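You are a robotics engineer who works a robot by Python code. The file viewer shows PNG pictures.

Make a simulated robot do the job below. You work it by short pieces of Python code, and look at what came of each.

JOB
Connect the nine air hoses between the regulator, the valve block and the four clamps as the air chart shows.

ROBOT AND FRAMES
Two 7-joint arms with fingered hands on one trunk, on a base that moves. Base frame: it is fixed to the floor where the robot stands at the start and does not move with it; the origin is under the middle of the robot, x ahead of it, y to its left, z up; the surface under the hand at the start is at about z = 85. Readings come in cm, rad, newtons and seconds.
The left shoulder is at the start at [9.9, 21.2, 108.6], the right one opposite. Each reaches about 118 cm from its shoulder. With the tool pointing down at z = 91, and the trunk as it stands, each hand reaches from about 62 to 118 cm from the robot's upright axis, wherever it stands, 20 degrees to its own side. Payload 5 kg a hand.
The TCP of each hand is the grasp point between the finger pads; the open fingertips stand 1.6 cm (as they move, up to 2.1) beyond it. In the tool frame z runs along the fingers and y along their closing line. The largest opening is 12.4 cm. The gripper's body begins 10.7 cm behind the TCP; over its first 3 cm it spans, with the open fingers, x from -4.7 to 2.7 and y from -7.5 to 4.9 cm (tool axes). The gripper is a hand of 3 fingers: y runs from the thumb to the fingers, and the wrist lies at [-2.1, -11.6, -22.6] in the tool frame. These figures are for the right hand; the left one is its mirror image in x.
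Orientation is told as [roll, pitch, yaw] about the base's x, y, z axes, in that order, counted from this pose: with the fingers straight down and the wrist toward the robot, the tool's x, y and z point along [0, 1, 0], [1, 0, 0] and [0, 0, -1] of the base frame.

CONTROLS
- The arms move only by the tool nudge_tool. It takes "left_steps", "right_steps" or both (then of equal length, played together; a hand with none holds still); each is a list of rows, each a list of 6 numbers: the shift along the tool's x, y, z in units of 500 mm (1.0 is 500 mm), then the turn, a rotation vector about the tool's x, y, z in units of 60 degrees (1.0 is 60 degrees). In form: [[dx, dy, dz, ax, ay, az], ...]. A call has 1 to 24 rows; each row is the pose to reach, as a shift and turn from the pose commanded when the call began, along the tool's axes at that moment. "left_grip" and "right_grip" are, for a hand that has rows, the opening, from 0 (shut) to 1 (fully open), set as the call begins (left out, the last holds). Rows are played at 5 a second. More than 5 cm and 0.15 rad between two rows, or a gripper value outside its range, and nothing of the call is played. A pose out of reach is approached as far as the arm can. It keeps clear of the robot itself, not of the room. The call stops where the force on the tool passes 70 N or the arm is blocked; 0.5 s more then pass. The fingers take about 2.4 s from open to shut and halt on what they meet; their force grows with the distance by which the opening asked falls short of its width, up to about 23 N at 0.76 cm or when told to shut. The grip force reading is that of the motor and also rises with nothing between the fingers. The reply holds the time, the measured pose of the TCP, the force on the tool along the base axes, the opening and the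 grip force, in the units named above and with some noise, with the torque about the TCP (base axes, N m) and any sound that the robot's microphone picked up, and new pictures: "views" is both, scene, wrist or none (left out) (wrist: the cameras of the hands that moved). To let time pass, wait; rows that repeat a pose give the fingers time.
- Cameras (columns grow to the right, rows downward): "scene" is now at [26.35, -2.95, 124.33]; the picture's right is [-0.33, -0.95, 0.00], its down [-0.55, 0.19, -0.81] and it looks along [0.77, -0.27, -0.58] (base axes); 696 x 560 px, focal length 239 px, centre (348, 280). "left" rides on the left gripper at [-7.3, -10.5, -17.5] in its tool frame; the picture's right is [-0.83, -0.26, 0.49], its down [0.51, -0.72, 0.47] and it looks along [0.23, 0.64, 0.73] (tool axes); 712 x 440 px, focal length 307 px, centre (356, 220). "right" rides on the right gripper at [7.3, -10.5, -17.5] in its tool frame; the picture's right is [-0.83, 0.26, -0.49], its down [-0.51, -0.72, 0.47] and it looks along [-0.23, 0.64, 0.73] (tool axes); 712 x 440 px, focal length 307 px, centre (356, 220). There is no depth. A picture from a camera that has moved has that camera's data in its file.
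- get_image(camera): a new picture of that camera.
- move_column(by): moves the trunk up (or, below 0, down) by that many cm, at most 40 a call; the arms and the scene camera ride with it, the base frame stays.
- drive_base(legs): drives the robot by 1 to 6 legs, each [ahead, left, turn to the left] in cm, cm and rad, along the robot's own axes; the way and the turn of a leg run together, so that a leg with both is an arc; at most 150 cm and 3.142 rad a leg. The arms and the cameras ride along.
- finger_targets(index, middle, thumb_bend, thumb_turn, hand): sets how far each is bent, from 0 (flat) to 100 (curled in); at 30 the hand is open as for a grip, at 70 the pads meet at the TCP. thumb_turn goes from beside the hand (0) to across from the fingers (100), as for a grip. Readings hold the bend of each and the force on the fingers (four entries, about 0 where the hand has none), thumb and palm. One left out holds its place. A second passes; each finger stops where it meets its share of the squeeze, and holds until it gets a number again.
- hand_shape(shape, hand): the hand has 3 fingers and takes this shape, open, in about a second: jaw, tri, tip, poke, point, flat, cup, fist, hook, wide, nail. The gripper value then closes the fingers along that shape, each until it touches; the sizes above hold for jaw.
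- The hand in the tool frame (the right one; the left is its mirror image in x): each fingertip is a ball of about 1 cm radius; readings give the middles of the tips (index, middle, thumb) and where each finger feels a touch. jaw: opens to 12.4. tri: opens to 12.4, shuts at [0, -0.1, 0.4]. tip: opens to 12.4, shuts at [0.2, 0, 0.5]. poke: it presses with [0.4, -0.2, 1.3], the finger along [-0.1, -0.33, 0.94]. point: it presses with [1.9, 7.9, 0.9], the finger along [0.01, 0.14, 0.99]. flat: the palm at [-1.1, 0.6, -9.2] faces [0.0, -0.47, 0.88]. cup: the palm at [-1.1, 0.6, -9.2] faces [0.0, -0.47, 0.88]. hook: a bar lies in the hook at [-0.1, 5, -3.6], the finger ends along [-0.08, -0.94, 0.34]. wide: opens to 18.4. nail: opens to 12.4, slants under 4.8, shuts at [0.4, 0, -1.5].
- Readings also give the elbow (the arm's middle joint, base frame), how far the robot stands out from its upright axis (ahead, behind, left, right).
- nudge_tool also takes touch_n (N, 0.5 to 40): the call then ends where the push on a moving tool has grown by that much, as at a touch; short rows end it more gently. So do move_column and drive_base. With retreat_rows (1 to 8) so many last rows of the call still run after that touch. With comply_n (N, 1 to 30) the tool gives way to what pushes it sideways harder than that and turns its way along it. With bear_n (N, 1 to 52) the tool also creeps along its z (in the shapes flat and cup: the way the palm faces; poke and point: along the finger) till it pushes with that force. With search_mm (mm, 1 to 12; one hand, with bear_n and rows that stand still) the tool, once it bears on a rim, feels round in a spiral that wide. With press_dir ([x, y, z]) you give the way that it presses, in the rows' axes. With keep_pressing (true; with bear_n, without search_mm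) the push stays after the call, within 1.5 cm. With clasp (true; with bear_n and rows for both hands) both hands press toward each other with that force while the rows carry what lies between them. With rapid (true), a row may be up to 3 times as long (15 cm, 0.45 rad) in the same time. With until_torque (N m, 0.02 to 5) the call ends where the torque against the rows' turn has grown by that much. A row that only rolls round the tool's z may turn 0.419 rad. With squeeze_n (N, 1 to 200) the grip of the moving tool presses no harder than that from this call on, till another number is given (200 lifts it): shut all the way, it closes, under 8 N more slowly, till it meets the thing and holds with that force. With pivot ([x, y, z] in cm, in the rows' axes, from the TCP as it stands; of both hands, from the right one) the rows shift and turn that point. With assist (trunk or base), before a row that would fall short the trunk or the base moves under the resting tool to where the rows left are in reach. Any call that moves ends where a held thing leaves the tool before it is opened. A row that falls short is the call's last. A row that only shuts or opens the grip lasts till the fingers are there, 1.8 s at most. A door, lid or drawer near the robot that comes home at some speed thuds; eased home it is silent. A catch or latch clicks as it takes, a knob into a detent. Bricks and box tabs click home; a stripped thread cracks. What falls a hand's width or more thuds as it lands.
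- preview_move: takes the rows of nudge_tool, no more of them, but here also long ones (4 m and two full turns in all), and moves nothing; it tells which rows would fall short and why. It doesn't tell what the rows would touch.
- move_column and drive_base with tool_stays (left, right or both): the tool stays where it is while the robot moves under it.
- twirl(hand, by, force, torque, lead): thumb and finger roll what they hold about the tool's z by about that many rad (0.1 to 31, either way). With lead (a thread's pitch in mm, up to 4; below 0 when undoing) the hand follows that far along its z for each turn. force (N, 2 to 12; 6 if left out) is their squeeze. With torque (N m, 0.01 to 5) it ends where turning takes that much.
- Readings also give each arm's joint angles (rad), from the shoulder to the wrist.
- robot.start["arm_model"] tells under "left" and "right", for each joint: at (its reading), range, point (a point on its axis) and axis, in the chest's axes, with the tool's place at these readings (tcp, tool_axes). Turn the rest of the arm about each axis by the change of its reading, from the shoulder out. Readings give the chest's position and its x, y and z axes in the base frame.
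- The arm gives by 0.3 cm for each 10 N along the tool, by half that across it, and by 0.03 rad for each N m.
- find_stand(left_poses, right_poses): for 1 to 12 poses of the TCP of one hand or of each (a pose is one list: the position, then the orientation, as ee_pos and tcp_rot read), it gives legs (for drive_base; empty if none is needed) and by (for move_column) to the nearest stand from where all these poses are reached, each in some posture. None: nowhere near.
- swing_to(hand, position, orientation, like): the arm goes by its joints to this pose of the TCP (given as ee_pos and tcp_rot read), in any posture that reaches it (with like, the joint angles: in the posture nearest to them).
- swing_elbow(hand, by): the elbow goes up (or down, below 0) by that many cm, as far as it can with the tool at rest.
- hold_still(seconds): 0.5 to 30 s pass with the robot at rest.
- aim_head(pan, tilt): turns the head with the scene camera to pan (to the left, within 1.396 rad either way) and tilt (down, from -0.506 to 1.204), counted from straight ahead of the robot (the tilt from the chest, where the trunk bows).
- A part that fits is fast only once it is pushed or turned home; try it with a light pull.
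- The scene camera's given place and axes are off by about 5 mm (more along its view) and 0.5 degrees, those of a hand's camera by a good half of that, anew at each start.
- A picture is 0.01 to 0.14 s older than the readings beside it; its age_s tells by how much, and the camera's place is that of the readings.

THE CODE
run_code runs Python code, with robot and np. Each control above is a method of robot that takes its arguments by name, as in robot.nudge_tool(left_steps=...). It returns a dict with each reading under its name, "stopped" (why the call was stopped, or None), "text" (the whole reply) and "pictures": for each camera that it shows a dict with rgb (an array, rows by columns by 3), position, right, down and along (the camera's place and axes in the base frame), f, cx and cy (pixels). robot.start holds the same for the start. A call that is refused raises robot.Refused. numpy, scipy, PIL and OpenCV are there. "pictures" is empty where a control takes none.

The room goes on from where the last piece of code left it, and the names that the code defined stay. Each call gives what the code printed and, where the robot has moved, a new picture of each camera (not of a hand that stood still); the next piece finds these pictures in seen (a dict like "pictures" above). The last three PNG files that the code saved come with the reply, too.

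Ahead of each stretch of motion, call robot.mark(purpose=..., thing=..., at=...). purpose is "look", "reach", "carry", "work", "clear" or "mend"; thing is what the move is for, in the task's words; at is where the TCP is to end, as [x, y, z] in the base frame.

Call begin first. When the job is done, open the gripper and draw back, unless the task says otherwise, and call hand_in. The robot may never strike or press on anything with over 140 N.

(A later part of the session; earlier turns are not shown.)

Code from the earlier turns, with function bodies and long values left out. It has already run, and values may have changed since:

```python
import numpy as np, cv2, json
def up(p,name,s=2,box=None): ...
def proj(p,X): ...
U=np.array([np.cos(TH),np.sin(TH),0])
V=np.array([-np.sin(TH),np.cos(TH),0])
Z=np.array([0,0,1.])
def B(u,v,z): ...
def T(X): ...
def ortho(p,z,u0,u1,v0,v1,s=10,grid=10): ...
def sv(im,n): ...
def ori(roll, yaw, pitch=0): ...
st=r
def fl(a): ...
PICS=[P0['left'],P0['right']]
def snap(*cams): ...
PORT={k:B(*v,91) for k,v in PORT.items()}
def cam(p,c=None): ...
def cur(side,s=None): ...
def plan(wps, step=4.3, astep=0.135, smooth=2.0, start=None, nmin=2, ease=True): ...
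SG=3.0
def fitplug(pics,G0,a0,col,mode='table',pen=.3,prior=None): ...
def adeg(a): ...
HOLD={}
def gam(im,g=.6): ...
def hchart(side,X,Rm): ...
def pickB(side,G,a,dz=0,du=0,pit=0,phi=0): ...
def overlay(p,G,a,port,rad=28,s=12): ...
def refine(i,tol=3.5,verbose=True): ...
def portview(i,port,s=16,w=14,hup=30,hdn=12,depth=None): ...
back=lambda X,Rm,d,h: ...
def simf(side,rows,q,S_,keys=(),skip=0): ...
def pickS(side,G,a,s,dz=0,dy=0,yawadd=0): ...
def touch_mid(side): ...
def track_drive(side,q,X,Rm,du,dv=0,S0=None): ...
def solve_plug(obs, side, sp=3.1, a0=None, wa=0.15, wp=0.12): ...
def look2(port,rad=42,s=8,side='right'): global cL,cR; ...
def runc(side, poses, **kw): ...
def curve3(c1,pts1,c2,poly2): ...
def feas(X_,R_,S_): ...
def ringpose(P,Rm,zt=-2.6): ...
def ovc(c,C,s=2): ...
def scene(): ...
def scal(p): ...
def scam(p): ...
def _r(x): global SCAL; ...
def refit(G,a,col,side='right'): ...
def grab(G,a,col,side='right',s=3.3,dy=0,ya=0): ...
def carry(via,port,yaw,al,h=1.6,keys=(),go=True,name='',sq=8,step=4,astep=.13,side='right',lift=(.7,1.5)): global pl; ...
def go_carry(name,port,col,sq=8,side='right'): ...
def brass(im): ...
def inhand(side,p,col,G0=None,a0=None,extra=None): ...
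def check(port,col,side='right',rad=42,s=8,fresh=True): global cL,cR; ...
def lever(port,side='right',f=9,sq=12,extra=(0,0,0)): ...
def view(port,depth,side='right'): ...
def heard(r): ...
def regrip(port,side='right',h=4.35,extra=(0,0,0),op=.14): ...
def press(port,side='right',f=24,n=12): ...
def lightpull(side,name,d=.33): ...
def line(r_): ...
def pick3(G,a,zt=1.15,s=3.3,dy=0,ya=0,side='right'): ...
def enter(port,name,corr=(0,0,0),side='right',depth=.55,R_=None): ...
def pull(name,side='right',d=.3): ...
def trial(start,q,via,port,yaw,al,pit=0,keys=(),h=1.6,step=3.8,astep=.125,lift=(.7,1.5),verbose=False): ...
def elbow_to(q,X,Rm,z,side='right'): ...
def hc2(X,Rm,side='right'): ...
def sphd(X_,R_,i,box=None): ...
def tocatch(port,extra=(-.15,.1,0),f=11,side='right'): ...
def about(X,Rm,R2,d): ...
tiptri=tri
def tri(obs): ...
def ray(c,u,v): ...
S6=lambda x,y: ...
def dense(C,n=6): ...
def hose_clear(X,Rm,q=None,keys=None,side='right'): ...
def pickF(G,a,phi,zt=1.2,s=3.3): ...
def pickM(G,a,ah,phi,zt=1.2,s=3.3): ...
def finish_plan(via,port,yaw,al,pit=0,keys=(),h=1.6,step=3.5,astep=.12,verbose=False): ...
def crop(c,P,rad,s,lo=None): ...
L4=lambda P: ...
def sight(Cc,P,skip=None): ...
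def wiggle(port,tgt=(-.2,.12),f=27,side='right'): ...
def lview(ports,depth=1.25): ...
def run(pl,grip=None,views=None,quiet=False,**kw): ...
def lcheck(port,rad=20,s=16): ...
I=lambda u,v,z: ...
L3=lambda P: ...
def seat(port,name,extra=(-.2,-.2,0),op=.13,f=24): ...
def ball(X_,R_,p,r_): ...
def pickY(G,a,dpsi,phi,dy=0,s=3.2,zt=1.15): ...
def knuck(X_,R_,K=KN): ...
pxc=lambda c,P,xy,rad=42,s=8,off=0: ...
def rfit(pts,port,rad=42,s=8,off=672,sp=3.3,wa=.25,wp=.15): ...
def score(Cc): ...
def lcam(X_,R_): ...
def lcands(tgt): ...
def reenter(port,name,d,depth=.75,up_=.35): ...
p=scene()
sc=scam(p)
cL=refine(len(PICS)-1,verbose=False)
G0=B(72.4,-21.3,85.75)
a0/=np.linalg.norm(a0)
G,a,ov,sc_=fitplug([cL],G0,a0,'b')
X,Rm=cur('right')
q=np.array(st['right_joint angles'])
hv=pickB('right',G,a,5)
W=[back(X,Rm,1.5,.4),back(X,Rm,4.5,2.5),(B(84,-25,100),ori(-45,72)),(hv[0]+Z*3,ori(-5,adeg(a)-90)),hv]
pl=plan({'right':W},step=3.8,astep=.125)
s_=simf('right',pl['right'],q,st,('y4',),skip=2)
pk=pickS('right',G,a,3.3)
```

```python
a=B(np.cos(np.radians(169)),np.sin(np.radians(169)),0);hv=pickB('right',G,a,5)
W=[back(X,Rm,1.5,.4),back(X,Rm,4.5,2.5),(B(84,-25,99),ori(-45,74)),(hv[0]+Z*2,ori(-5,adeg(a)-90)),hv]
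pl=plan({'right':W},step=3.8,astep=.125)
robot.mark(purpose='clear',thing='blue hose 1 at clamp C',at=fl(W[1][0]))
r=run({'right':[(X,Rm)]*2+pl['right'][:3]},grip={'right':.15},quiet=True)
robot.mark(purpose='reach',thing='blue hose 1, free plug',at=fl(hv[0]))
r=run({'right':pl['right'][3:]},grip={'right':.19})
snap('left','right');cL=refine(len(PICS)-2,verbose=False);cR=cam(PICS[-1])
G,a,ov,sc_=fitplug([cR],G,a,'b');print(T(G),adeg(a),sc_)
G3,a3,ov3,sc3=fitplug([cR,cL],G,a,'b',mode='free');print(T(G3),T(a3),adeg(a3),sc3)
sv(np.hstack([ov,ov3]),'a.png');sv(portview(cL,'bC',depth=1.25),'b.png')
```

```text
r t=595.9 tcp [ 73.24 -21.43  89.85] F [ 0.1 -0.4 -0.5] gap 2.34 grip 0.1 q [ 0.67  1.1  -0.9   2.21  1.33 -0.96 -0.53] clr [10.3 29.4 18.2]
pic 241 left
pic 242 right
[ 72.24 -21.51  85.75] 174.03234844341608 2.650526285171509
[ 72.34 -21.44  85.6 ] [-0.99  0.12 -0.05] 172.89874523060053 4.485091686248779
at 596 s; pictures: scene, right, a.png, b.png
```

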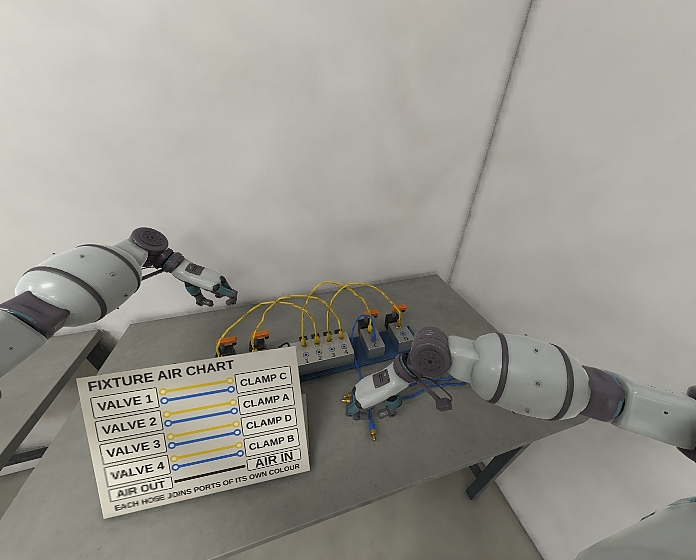

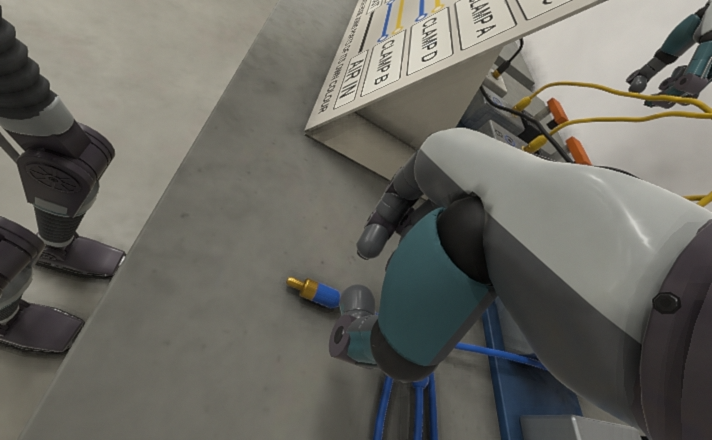

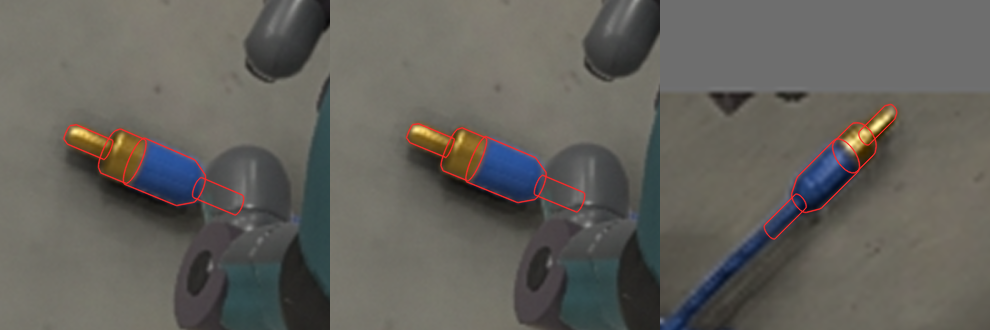

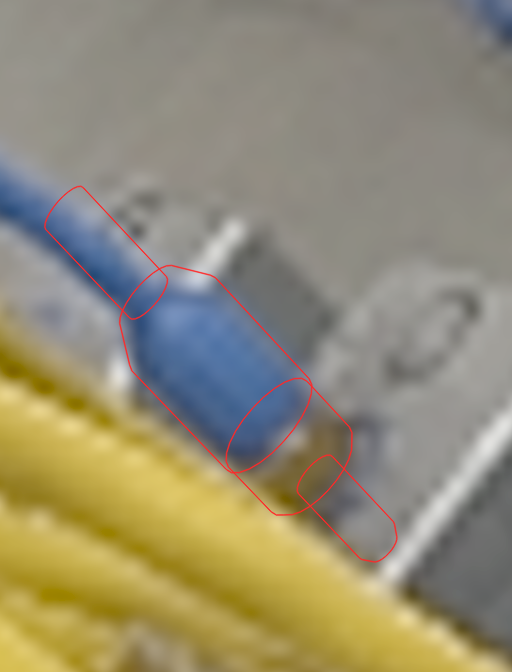

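```python
G=B(72.28,-21.48,85.75);a=np.r_[a3[:2],0];a/=np.linalg.norm(a)
pk=pickS('right',G,a,3.3)
robot.mark(purpose='reach',thing='blue hose 1, free plug',at=fl(np.r_[pk[0][:2],84.85]))
r=grab(G,a,'b')
q=np.array(st['right_joint angles']);HOLD['right']=(np.array([.7,-.25,-1.15]),np.array([1,-.06,0.05])/np.linalg.norm([1,-.06,.05]))
via1=[(B(77,-24,97),ori(-15,92)),(B(86,-22,103),ori(-38,110)),(B(94,-14,102),ori(-66,118))]
for yaw,al in[(114,80),(108,80),(120,80)]:
    pl,s_=trial(cur('right'),q,via1,'b1',yaw,al,-3,keys=('IN','y1','y2'));print(min(hose_clear(*x) for x in pl['right']))
```

```text
down [ 73.17 -21.25  84.5 ] [0.9, -0.3, 4.4] [[1.01, 1.6, -0.52], None, None]
  > ['right_mean force: [0.17, 0.67, 2.58]', 'right_touch: [[0.69, 0.65, -0.97], -, [0.37, -0.87, -1.57]]']
r t=599.2 tcp [ 73.13 -21.29  84.47] F [-0.4  1.1  3.3] gap 1.08 grip 4.8 q [ 0.64  1.05 -0.94  2.13  1.32 -0.93 -0.66] clr [10.1 28.4 19.4]
right tips [ 0.59  1.36 -1.43] [ 0.3  -1.74 -1.74] world [ 72.72 -19.87  85.9 ] [ 72.61 -22.98  86.21] ff [6.5, 0.0, 0.1, 0.1, 3.6, 0.0]
{'q': array([ 0.53,  0.65, -0.69,  1.86,  1.75, -0.41, -2.46]), 'mg': np.float64(0.25), 'cl': array([ 6.5, 20.1, 16.4]), 'dq': np.float64(0.16), 'bad': 0, 'hb': 3.9, 'pc': np.float64(2.1), 'n': 19, 'elb': array([ 48., -54., 100.])} | seated hb 1.4 pc 1.7 cl [ 6.2 20.1 32.8] hchart 6.5
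(2.5, 8)
{'q': array([ 0.56,  0.69, -0.79,  1.91,  1.47, -0.24, -2.15]), 'mg': np.float64(0.25), 'cl': array([ 5.9, 18.7, 16.4]), 'dq': np.float64(0.16), 'bad': 0, 'hb': 3.9, 'pc': np.float64(2.4), 'n': 19, 'elb': array([ 48., -55., 101.])} | seated hb 1.4 pc 2.1 cl [ 5.5 18.7 31.1] hchart 5.9
(2.7, 8)
{'q': array([ 0.54,  0.63, -0.65,  1.81,  1.88, -0.56, -2.6 ]), 'mg': np.float64(0.25), 'cl': array([ 6.7, 21.4, 16.4]), 'dq': np.float64(0.2), 'bad': 0, 'hb': 3.8, 'pc': np.float64(1.8), 'n': 19, 'elb': array([ 48., -53.,  99.])} | seated hb 1.4 pc 1.2 cl [ 7.  21.5 33.5] hchart 6.7
(2.1, 9)
at 599 s; pictures: scene, right
```

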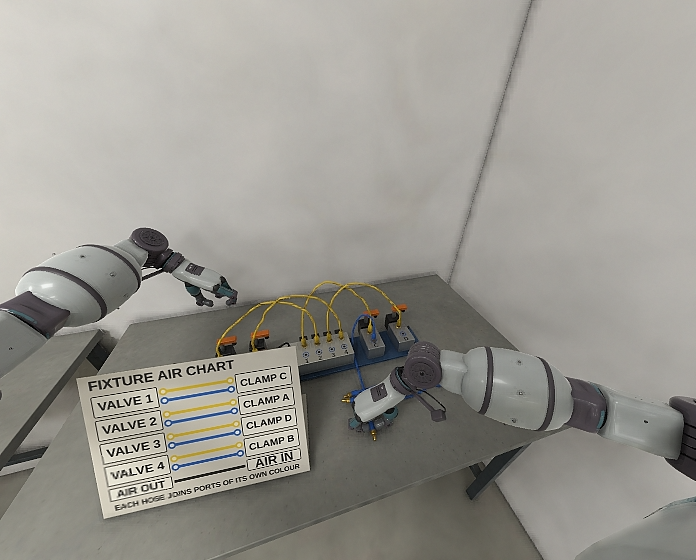

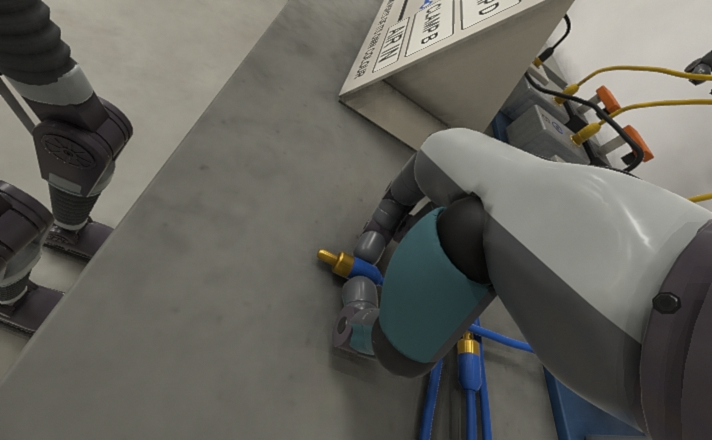

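```python
pl,s_=trial(cur('right'),q,via1,'b1',114,80,-3,keys=('IN','y1','y2'))
robot.mark(purpose='carry',thing='blue hose 1 to valve 1 blue port',at=fl(pl['right'][-1][0]))
r=run({'right':pl['right'][:3]},grip={'right':0},squeeze_n=11)
tm=touch_mid('right');print(tm)
if tm is not None and tm[2]>-1.5:
    print([T(x[0]).round(1).tolist() for x in pl['right'][3:]])
    r=run({'right':pl['right'][3:13]})
    snap('left','right');cL=refine(len(PICS)-2,verbose=False);cR=cam(PICS[-1]);up({'rgb':gam(cL['rgb'])},'b.png',3,(200,0,620,260))
    up(scene(),'c.png',4,(250,240,490,450))
```

```text
{'q': array([ 0.53,  0.65, -0.69,  1.86,  1.75, -0.41, -2.46]), 'mg': np.float64(0.25), 'cl': array([ 6.5, 20.1, 16.4]), 'dq': np.float64(0.16), 'bad': 0, 'hb': 3.9, 'pc': np.float64(2.1), 'n': 19, 'elb': array([ 48., -54., 100.])} | seated hb 1.4 pc 1.7 cl [ 6.2 20.1 32.8] hchart 6.5
  > ['right_touch: [[0.45, 0.6, -1.44], -, [0.3, -0.73, -1.53]]']
r t=600.3 tcp [ 73.08 -21.27  86.77] F [ 0.   0.7 -0.5] gap 0.92 grip 11.3 q [ 0.65  1.07 -0.92  2.16  1.33 -0.96 -0.63] clr [10.  28.6 19. ]
[ 0.38 -0.07 -1.48]
[[73.6, -21.6, 89.3], [74.8, -22.5, 92.5], [76.4, -23.4, 95.4], [78.2, -23.6, 97.6], [80.3, -23.3, 99.2], [82.4, -22.8, 100.6], [84.5, -22.3, 101.9], [86.5, -21.3, 102.7], [88.4, -19.6, 102.7], [90.3, -17.7, 102.5], [92.2, -15.8, 102.2], [93.9, -13.6, 101.6], [95.3, -11.0, 100.2], [96.6, -8.2, 98.3], [97.3, -6.6, 96.8], [97.4, -6.2, 96.1]]
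  > ['right_touch: [[0.54, 0.61, -1.38], -, [0.33, -0.74, -1.44]]']
r t=602.9 tcp [ 90.36 -17.77 102.54] F [-0.2 -0.3 -0.2] gap 0.91 grip 10.3 q [ 0.73  1.03 -0.75  2.11  1.59 -0.69 -1.7 ] clr [ 9.2 30.2 19.7]
pic 243 left
pic 244 right
at 603 s; pictures: scene, right, b.png, c.png
```

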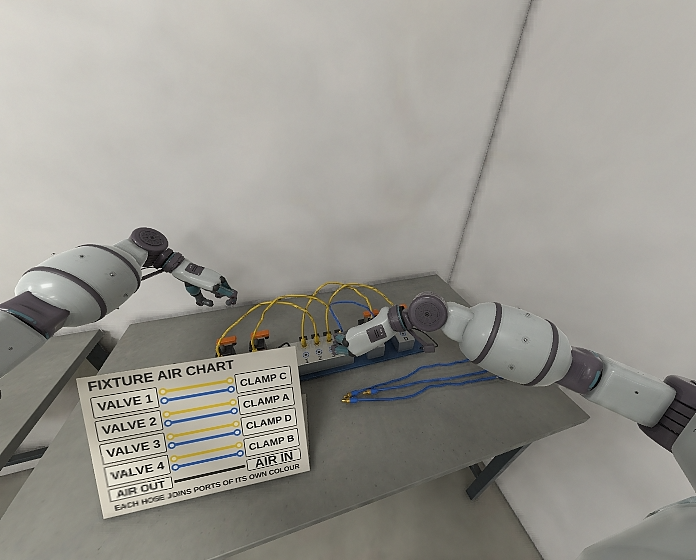

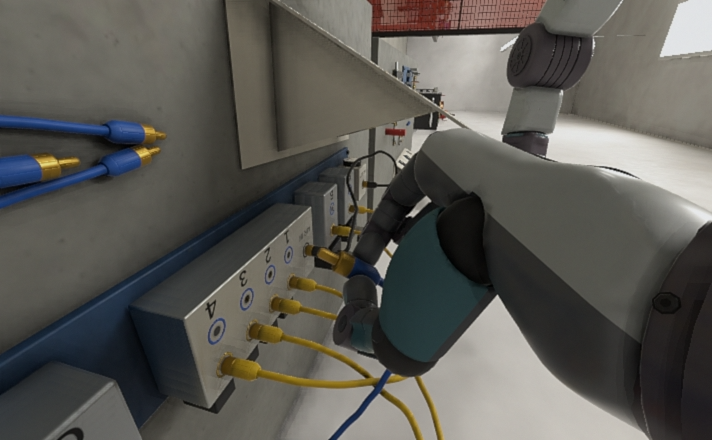

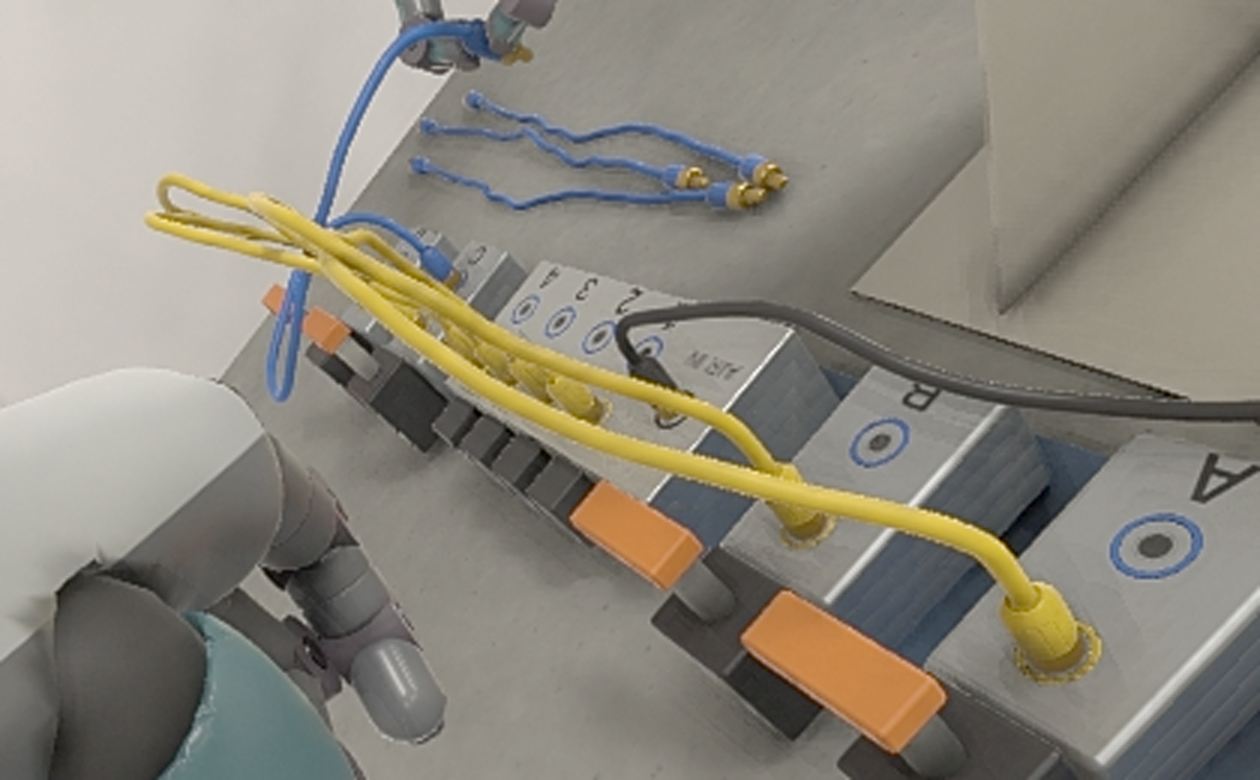

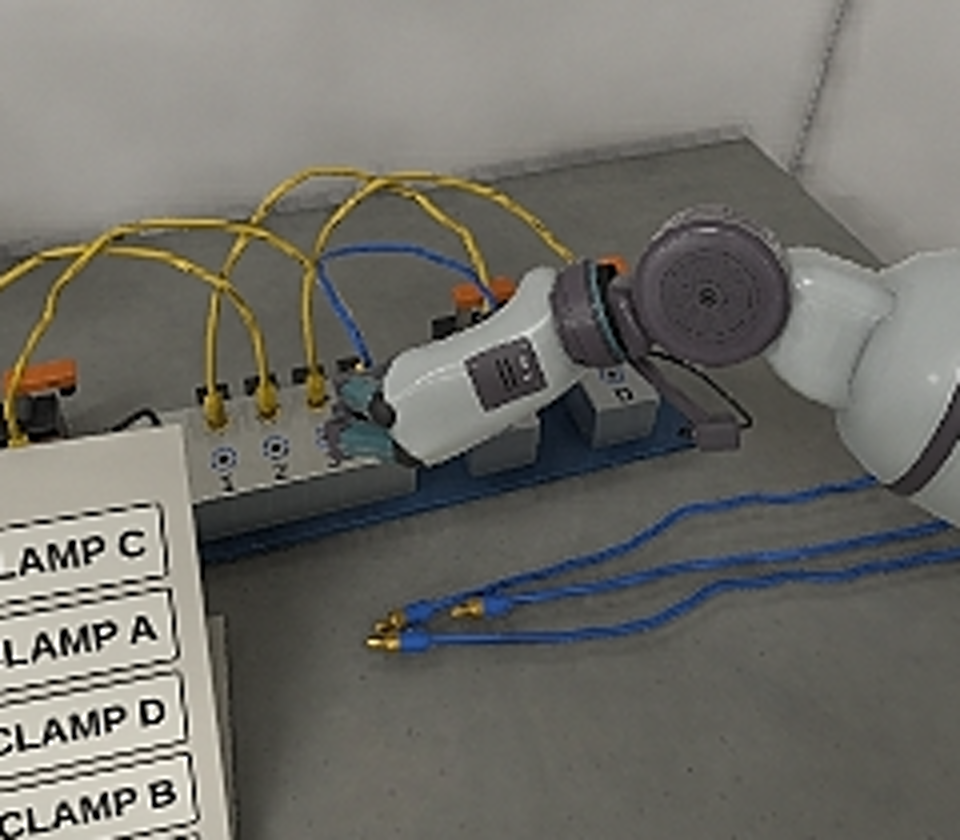

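```python
X,Rm=cur('right');g,aa,_=inhand('right',PICS[-1],'b');HOLD['right']=(g,aa);print(T(X+Rm@(g+aa*SG)))
sv(np.hstack([overlay(cL,X+Rm@g,Rm@aa,PORT['b1'],28,12),overlay(cR,X+Rm@g,Rm@aa,PORT['b1'],42,8)]),'a.png')
W=[(B(88.5,-12,112),ori(-82,114,-3))]
pl=plan({'right':W},step=3.5,astep=.12);s_=simf('right',pl['right'],np.array(st['right_joint angles']),st);print(s_,min(hchart('right',*x) for x in pl['right']),min(hose_clear(*x) for x in pl['right']))
```

```text
inhand G [ 1.02 -0.15 -1.39] a [ 1.   -0.06 -0.01] tip [ 4.02 -0.34 -1.43] touch [ 0.44 -0.07 -1.41] cost 4.23
[ 87.25 -19.51 100.17]
{'q': array([ 0.57,  1.  , -0.66,  2.27,  1.52, -0.28, -1.95]), 'mg': np.float64(0.24), 'cl': array([ 3.1, 28.4, 19.4]), 'dq': np.float64(0.09), 'bad': 0, 'hb': 9.0, 'pc': 9, 'n': 7, 'elb': array([ 45., -65., 111.])} 3.1351397501444964 (11.3, 8)
at 603 s; pictures: a.png
```

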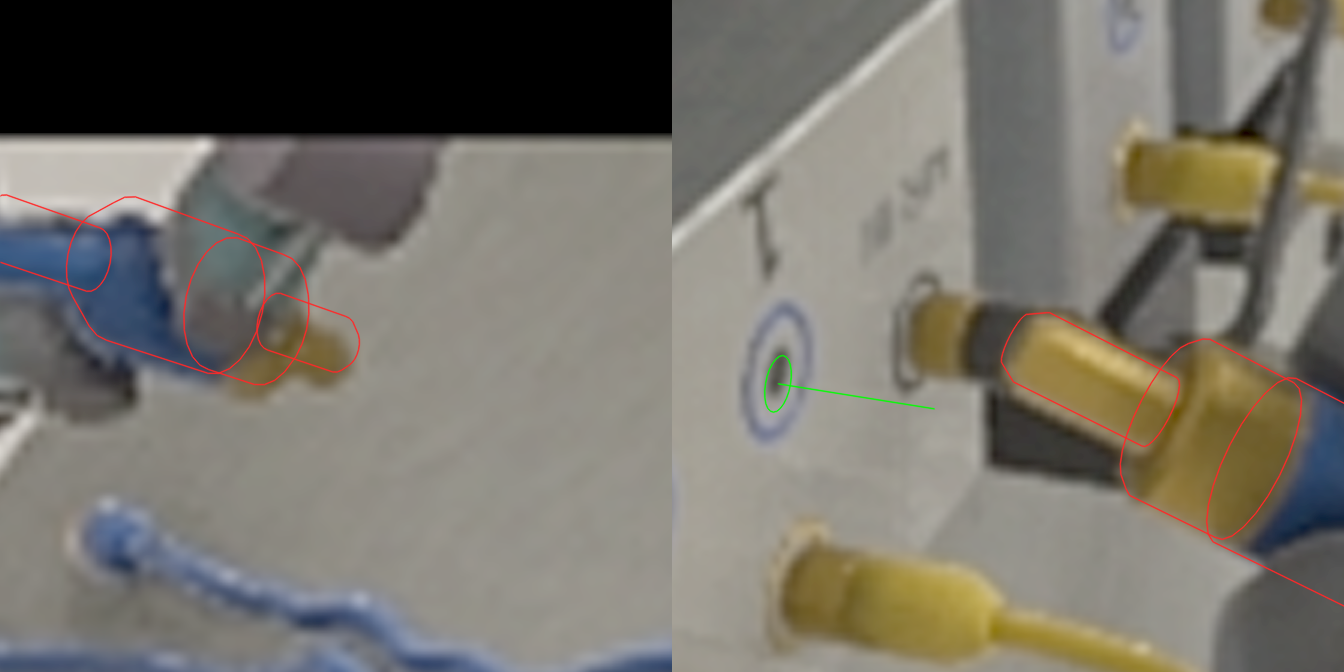

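```python
tiptri('b1',(332,362),(1022,344),(70,258))
W=[(B(89.5,-13,112.5),ori(-82,114,-3))]
pl=plan({'right':W},step=3.5,astep=.12);s_=simf('right',pl['right'],np.array(st['right_joint angles']),st);print(s_)
robot.mark(purpose='carry',thing='blue hose 1: draw the slack out from under the yellow arches',at=fl(W[-1][0]))
r=run(pl)
snap('left');cL=refine(len(PICS)-1,verbose=False);up({'rgb':gam(cL['rgb'])},'b.png',3,(200,0,620,260))
up(scene(),'c.png',4,(250,210,490,420))
```

```text
cost 3.6 tool tip [ 3.92 -0.25 -1.25] a [ 1.   -0.03  0.02]
tip-port [ -8.67 -12.23   9.09] [-0.52 -0.26 -0.82]
{'q': array([ 0.57,  1.  , -0.63,  2.25,  1.61, -0.31, -2.02]), 'mg': np.float64(0.27), 'cl': array([ 4.3, 29. , 19.4]), 'dq': np.float64(0.09), 'bad': 0, 'hb': 9.0, 'pc': 9, 'n': 7, 'elb': array([ 45., -65., 111.])}
  > ['right_touch: [[0.51, 0.57, -1.39], -, [0.27, -0.76, -1.46]]']
r t=604.7 tcp [ 89.39 -12.8  112.51] F [ 0.   0.1 -0.5] gap 0.91 grip 11.2 q [ 0.56  0.99 -0.62  2.25  1.63 -0.32 -2.04] clr [ 3.9 28.8 20.7]
pic 245 left
at 605 s; pictures: scene, right, a.png, b.png, c.png
```

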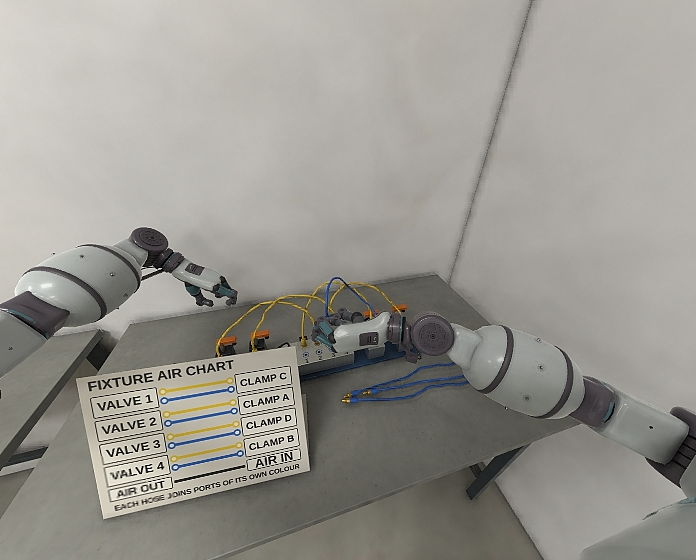

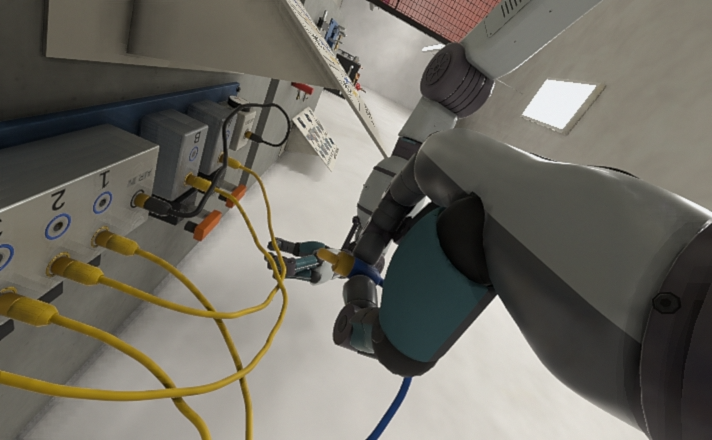

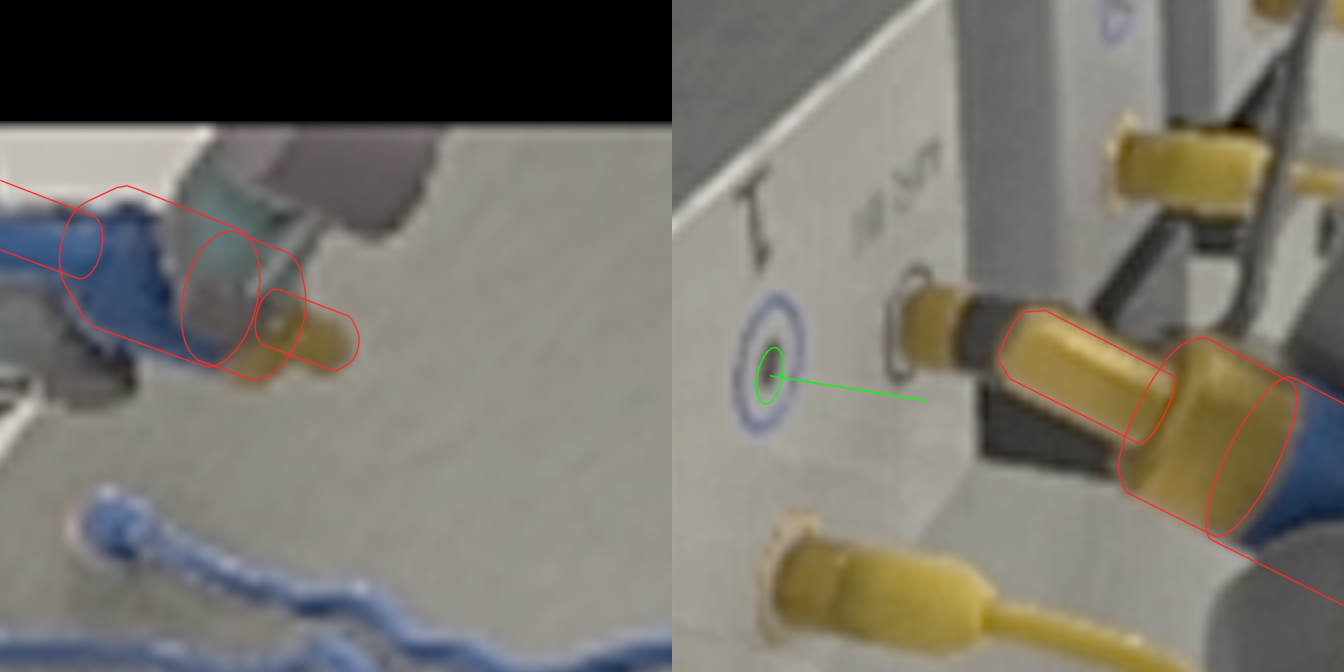

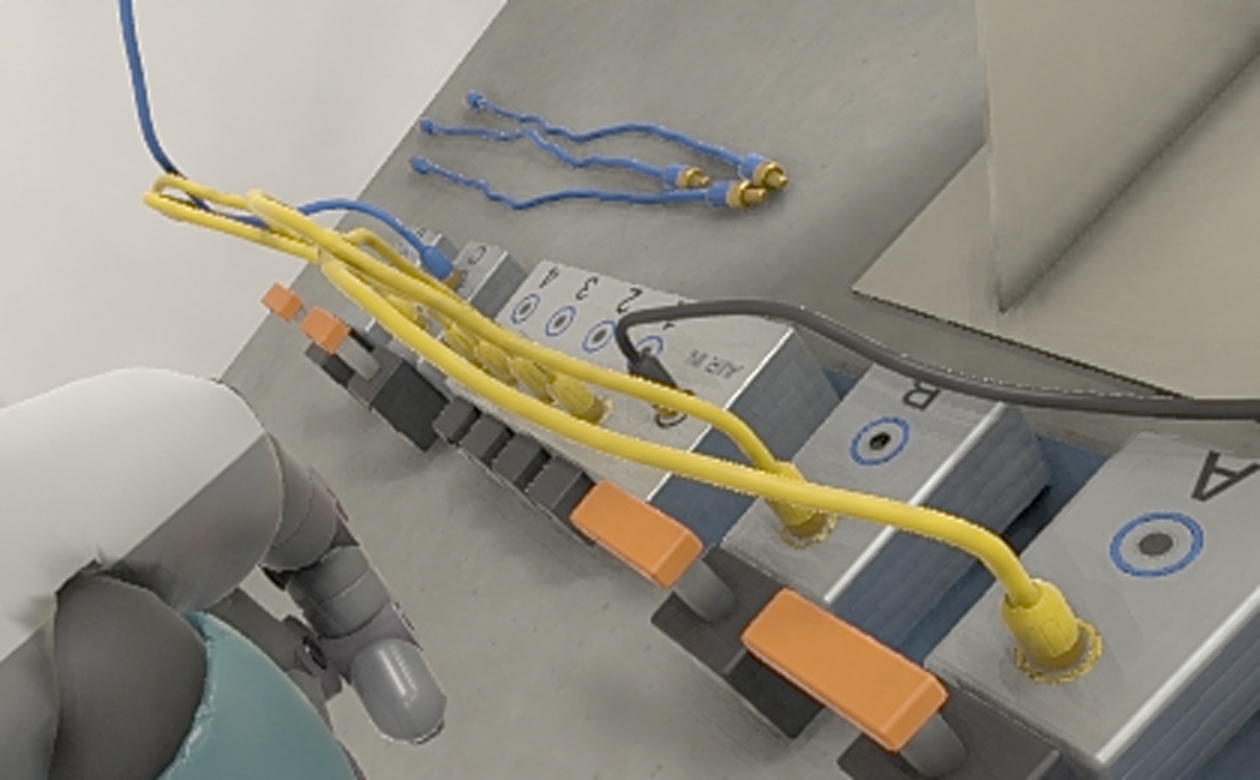

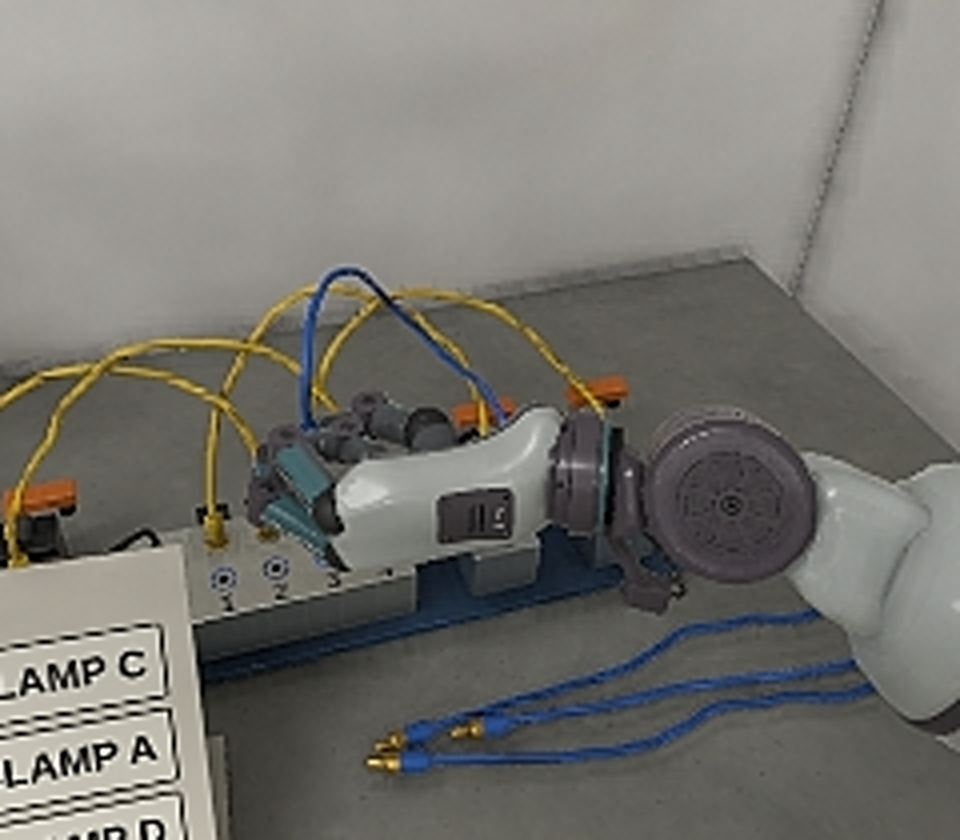

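```python
pl=finish_plan([(B(94.5,-6.5,109),ori(-82,114,-3))],'b1',114,80,-3,keys=('IN','y1','y2'),h=1.5,step=3.2)
robot.mark(purpose='carry',thing='blue hose 1 to valve 1 blue port',at=fl(pl['right'][-1][0]))
print(min(hchart('right',*x) for x in pl['right']))
r=run(pl)
H0=HOLD['right'];check('b1','b');up({'rgb':gam(cL['rgb'])},'b.png',3,(200,0,620,260));print(H0)
```

```text
{'q': array([ 0.55,  0.67, -0.71,  1.86,  1.78, -0.4 , -2.47]), 'mg': np.float64(0.28), 'cl': array([ 0.6, 20.2, 22.8]), 'dq': np.float64(0.14), 'bad': 0, 'hb': 3.9, 'pc': np.float64(1.9), 'n': 9, 'elb': array([ 48., -54., 100.])} hose (2.3, 8) | seated (1.5, 9, 0) pc 1.3 cl [ 6.2 20.2 32.8] [ 0.51  0.64 -0.69  1.83  1.82 -0.42 -2.57] tilt 9
0.6271228975863887
  > ['right_touch: [[0.56, 0.7, -1.33], -, [0.4, -0.92, -1.42]]']
r t=607.2 tcp [97.85 -6.37 96.12] F [ 1.3 -0.5  0. ] gap 0.81 grip 10.9 q [ 0.55  0.66 -0.7   1.85  1.78 -0.4  -2.49] clr [ 6.9 20.3 32. ]
pic 246 left
pic 247 right
inhand G [ 0.96 -0.25 -1.22] a [ 1.   -0.09  0.02] tip [ 3.95 -0.53 -1.17] touch [ 0.48 -0.11 -1.38] cost 4.43
own tip-port [ 0.27 -0.3   1.36] [-0.12 -0.1  -0.99]
(array([ 0.93, -0.14, -1.32]), array([ 1.  , -0.03,  0.02]))
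at 607 s; pictures: scene, right, a.png, b.png
```

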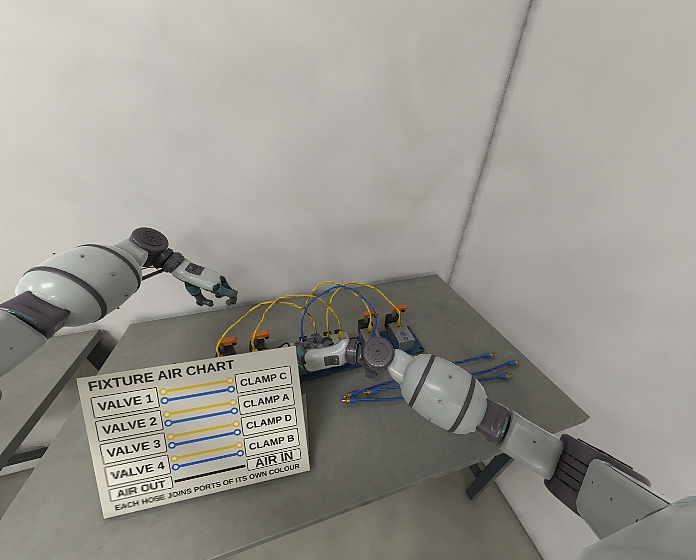

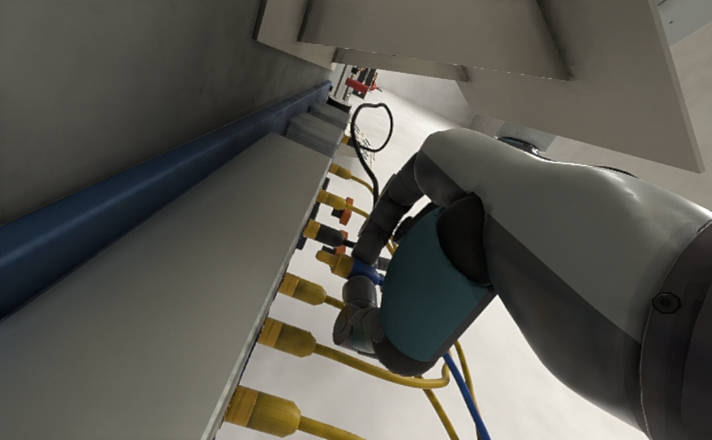

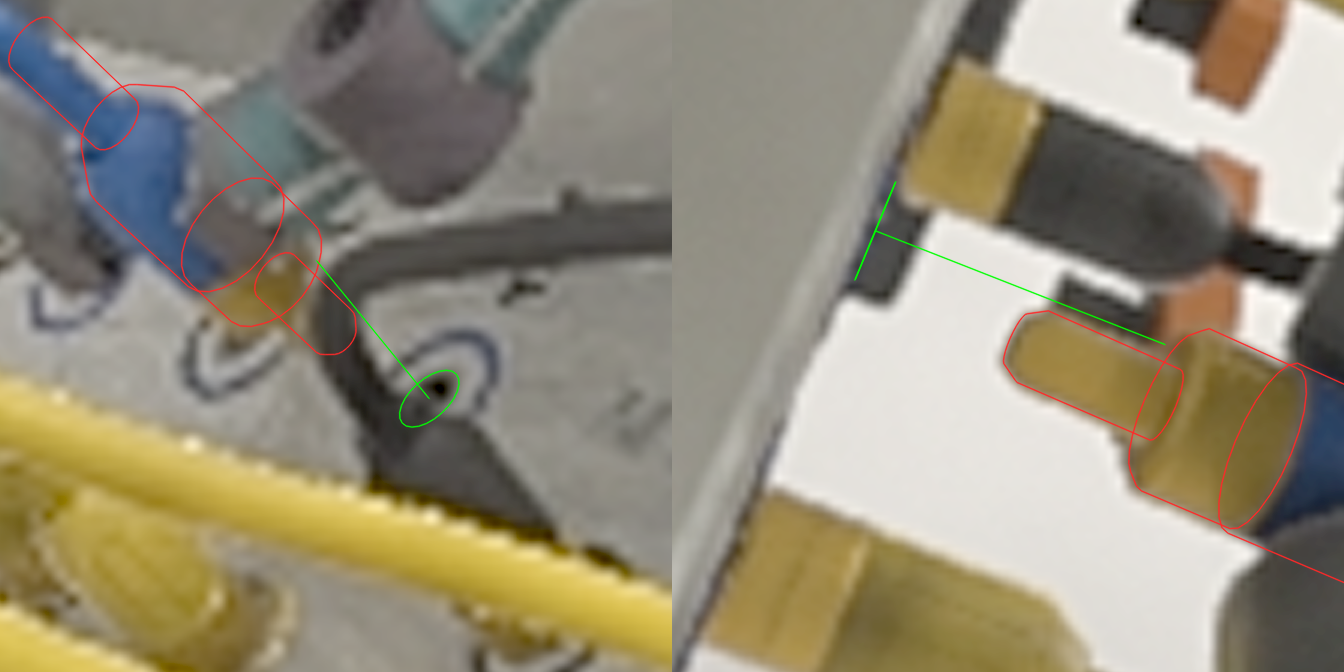

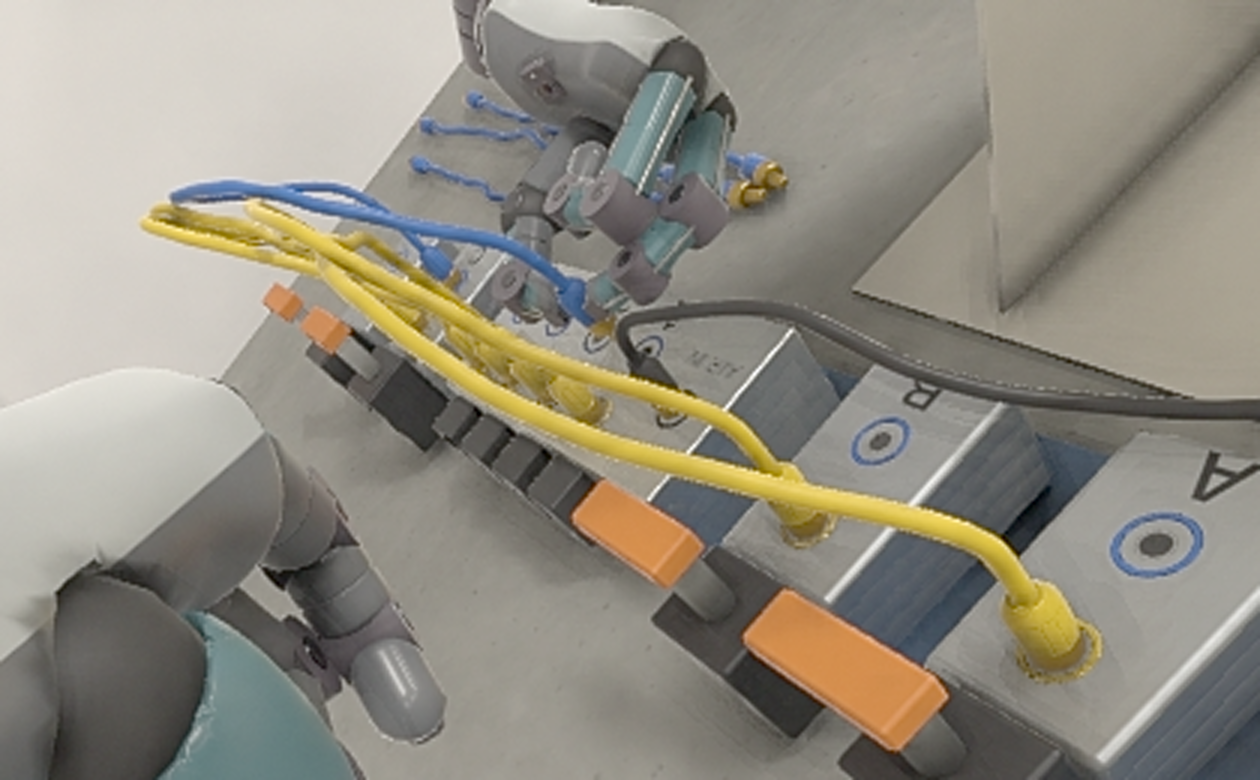

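```python
c=refine(245,verbose=True)
def rings(c,ports,rad=12,s=14,rr=1.0):
    ims=[]
    for k in ports:
        ct=proj(c,PORT[k]);x0,y0=ct-rad;im=gam(cv2.warpAffine(c['rgb'],np.array([[1/s,0,x0],[0,1/s,y0]]),(2*rad*s,)*2,flags=cv2.INTER_CUBIC|cv2.WARP_INVERSE_MAP),.8)
        th=np.linspace(0,6.283,40)
        for r_ in(.35,rr): cv2.polylines(im,[np.round((proj(c,PORT[k]+np.outer(np.cos(th),U)*r_+np.outer(np.sin(th),V)*r_)-[x0,y0])*s*16).astype(np.int32)],True,(255,0,0),1,cv2.LINE_AA,4)
        ims.append(im)
    return np.hstack(ims)
sv(np.vstack([rings(c,['b1','b2','b3','b4']),rings(cL,['b1','b2','bB','bA'])]),'b.png')
```

```text
refine 245 [ 0.74 -0.94 -0.54  0.23 -0.01  0.92] [('b2', [-0.0, -0.0]), ('b3', [-0.0, 0.0]), ('b4', [0.2, -0.0]), ('bA', [-0.2, 0.1]), ('bB', [0.1, -0.0])]
at 607 s; pictures: b.png
```

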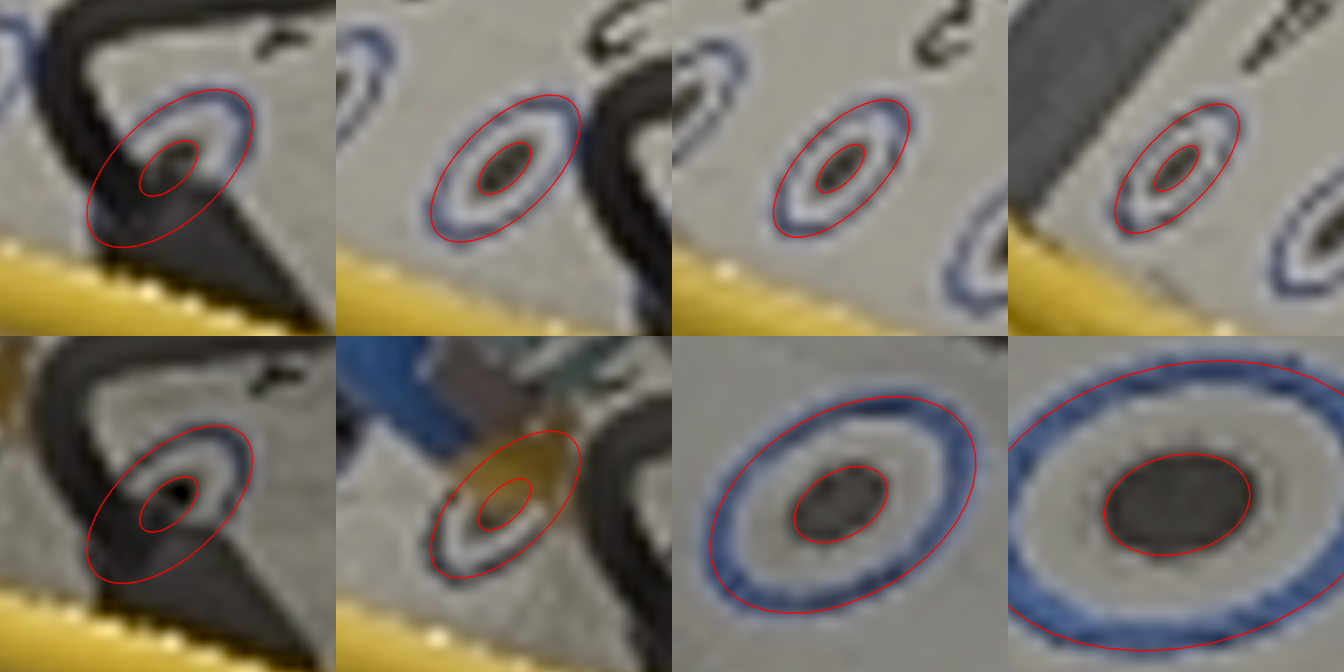

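```python
d=enter('b1','blue hose 1 into valve 1 blue port',corr=(.12,.02,0),depth=.7,R_=ori(-80,114,-5))
if d[2]>-.25: lcheck('b1')
```

```text
STOPPED: stopped in row 7 (right hand): the force on the tool changed by as much as was asked; the commanded pose now lies on the row's line, as far along as the tool got
  > ['right_touch: [[0.62, 0.63, -1.34], -, [0.28, -0.84, -1.4]]']
r t=609.5 tcp [97.38 -6.38 94.25] F [0.4 0.  0.9] gap 0.79 grip 10.6 q [ 0.5   0.63 -0.67  1.83  1.83 -0.43 -2.55] clr [ 6.3 20.3 33.2]
  tip-port [-0.31 -0.2  -0.5 ]
at 610 s; pictures: scene, right
```

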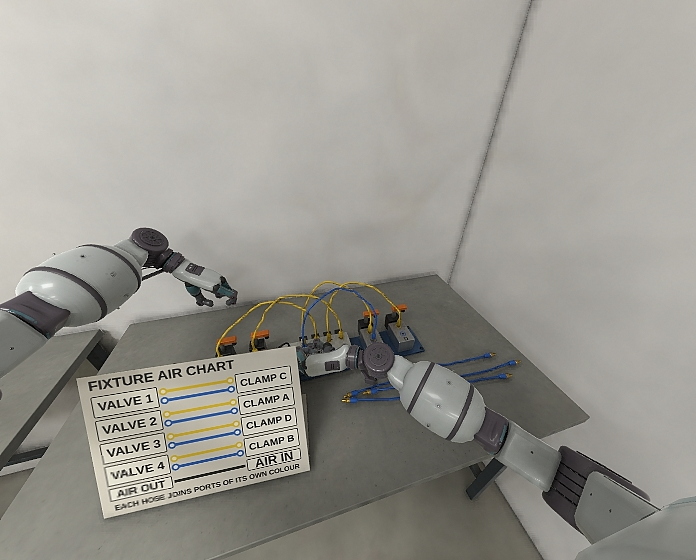

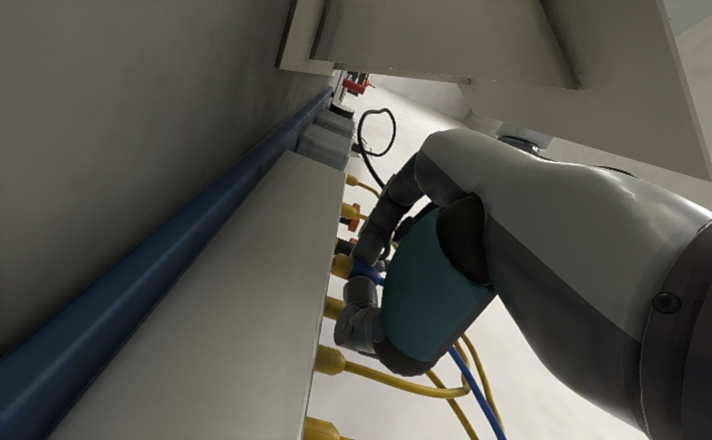

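```python
tocatch('b1',extra=(-.15,0,0),f=11)
X,Rm=cur('right');h=T(X+Rm@touch_mid('right')-PORT['b1'])[2]
if 2.3<h<2.95:
    ok=seat('b1','blue hose 1 at valve 1',extra=(-.15,-.2,0),f=24)
c=lview(['b1'])
```

```text
lever by [-0.2  -0.18  0.  ]
  > ['right_mean force: [0.99, 0.66, 7.59]', 'right_touch: [[0.46, 0.61, -1.3], -, [0.33, -0.7, -1.41]]']
r t=611.1 tcp [97.12 -6.43 93.79] F [0.6 0.5 9.1] gap 0.78 grip 18.2 q [ 0.49  0.62 -0.66  1.82  1.84 -0.44 -2.57] clr [ 6.3 20.4 33.5]
right tips [ 0.55  1.24 -1.42] [ 0.31 -1.67 -1.75] world [95.25 -5.88 93.62] [96.17 -8.67 93.65] ff [14.6, 0.1, 0.0, 0.1, 14.8, 0.0]
pinch-port [-0.21  0.1   2.6 ] F [0.59 0.51 9.1 ] acts at [96.   -6.77 94.3 ] []
r t=612.6 tcp [97.13 -6.5  95.69] F [ 0.3 -0.1  0.4] gap 1.72 grip 0.0 q [ 0.51  0.64 -0.67  1.85  1.81 -0.42 -2.5 ] clr [ 6.7 20.4 32.5]
  > ['right_mean force: [-1.86, 1.29, 23.17]', 'right_touch: [[0.88, 0.44, -1.11], -, [0.65, -0.6, -0.88]]', 'heard: snap']
r t=616.4 tcp [96.98 -6.41 94.8 ] F [-2.2  1.4 22.5] gap 0.0 grip 19.7 q [ 0.49  0.63 -0.66  1.84  1.82 -0.43 -2.54] clr [ 6.4 20.4 33.2]
right tips [ 0.66  0.86 -1.41] [ 0.03 -1.16 -1.58] world [95.24 -6.2  94.48] [96.02 -8.11 94.95] ff [22.6, 0.1, 0.0, 0.0, 15.0, 0.0]
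pinch-port [-0.1   0.24  3.17]
True F [-2.2   1.39 22.5 ] acts at [95.82 -6.64 94.3 ]
STOPPED: stopped in row 4 (right hand): the force on the tool changed by as much as was asked; the commanded pose now lies on the row's line, as far along as the tool got
  > ['right_touch: [[1.02, 0.1, -1.21], -, [0.92, -0.83, -1.35]]']
r t=618.9 tcp [97.07 -6.47 95.28] F [-0.4  2.6  0. ] gap 0.0 grip 19.8 q [ 0.49  0.63 -0.65  1.85  1.81 -0.43 -2.52] clr [ 6.5 20.4 33. ]
pull [] None
pic 248 left
at 619 s; pictures: scene, right, a.png
```

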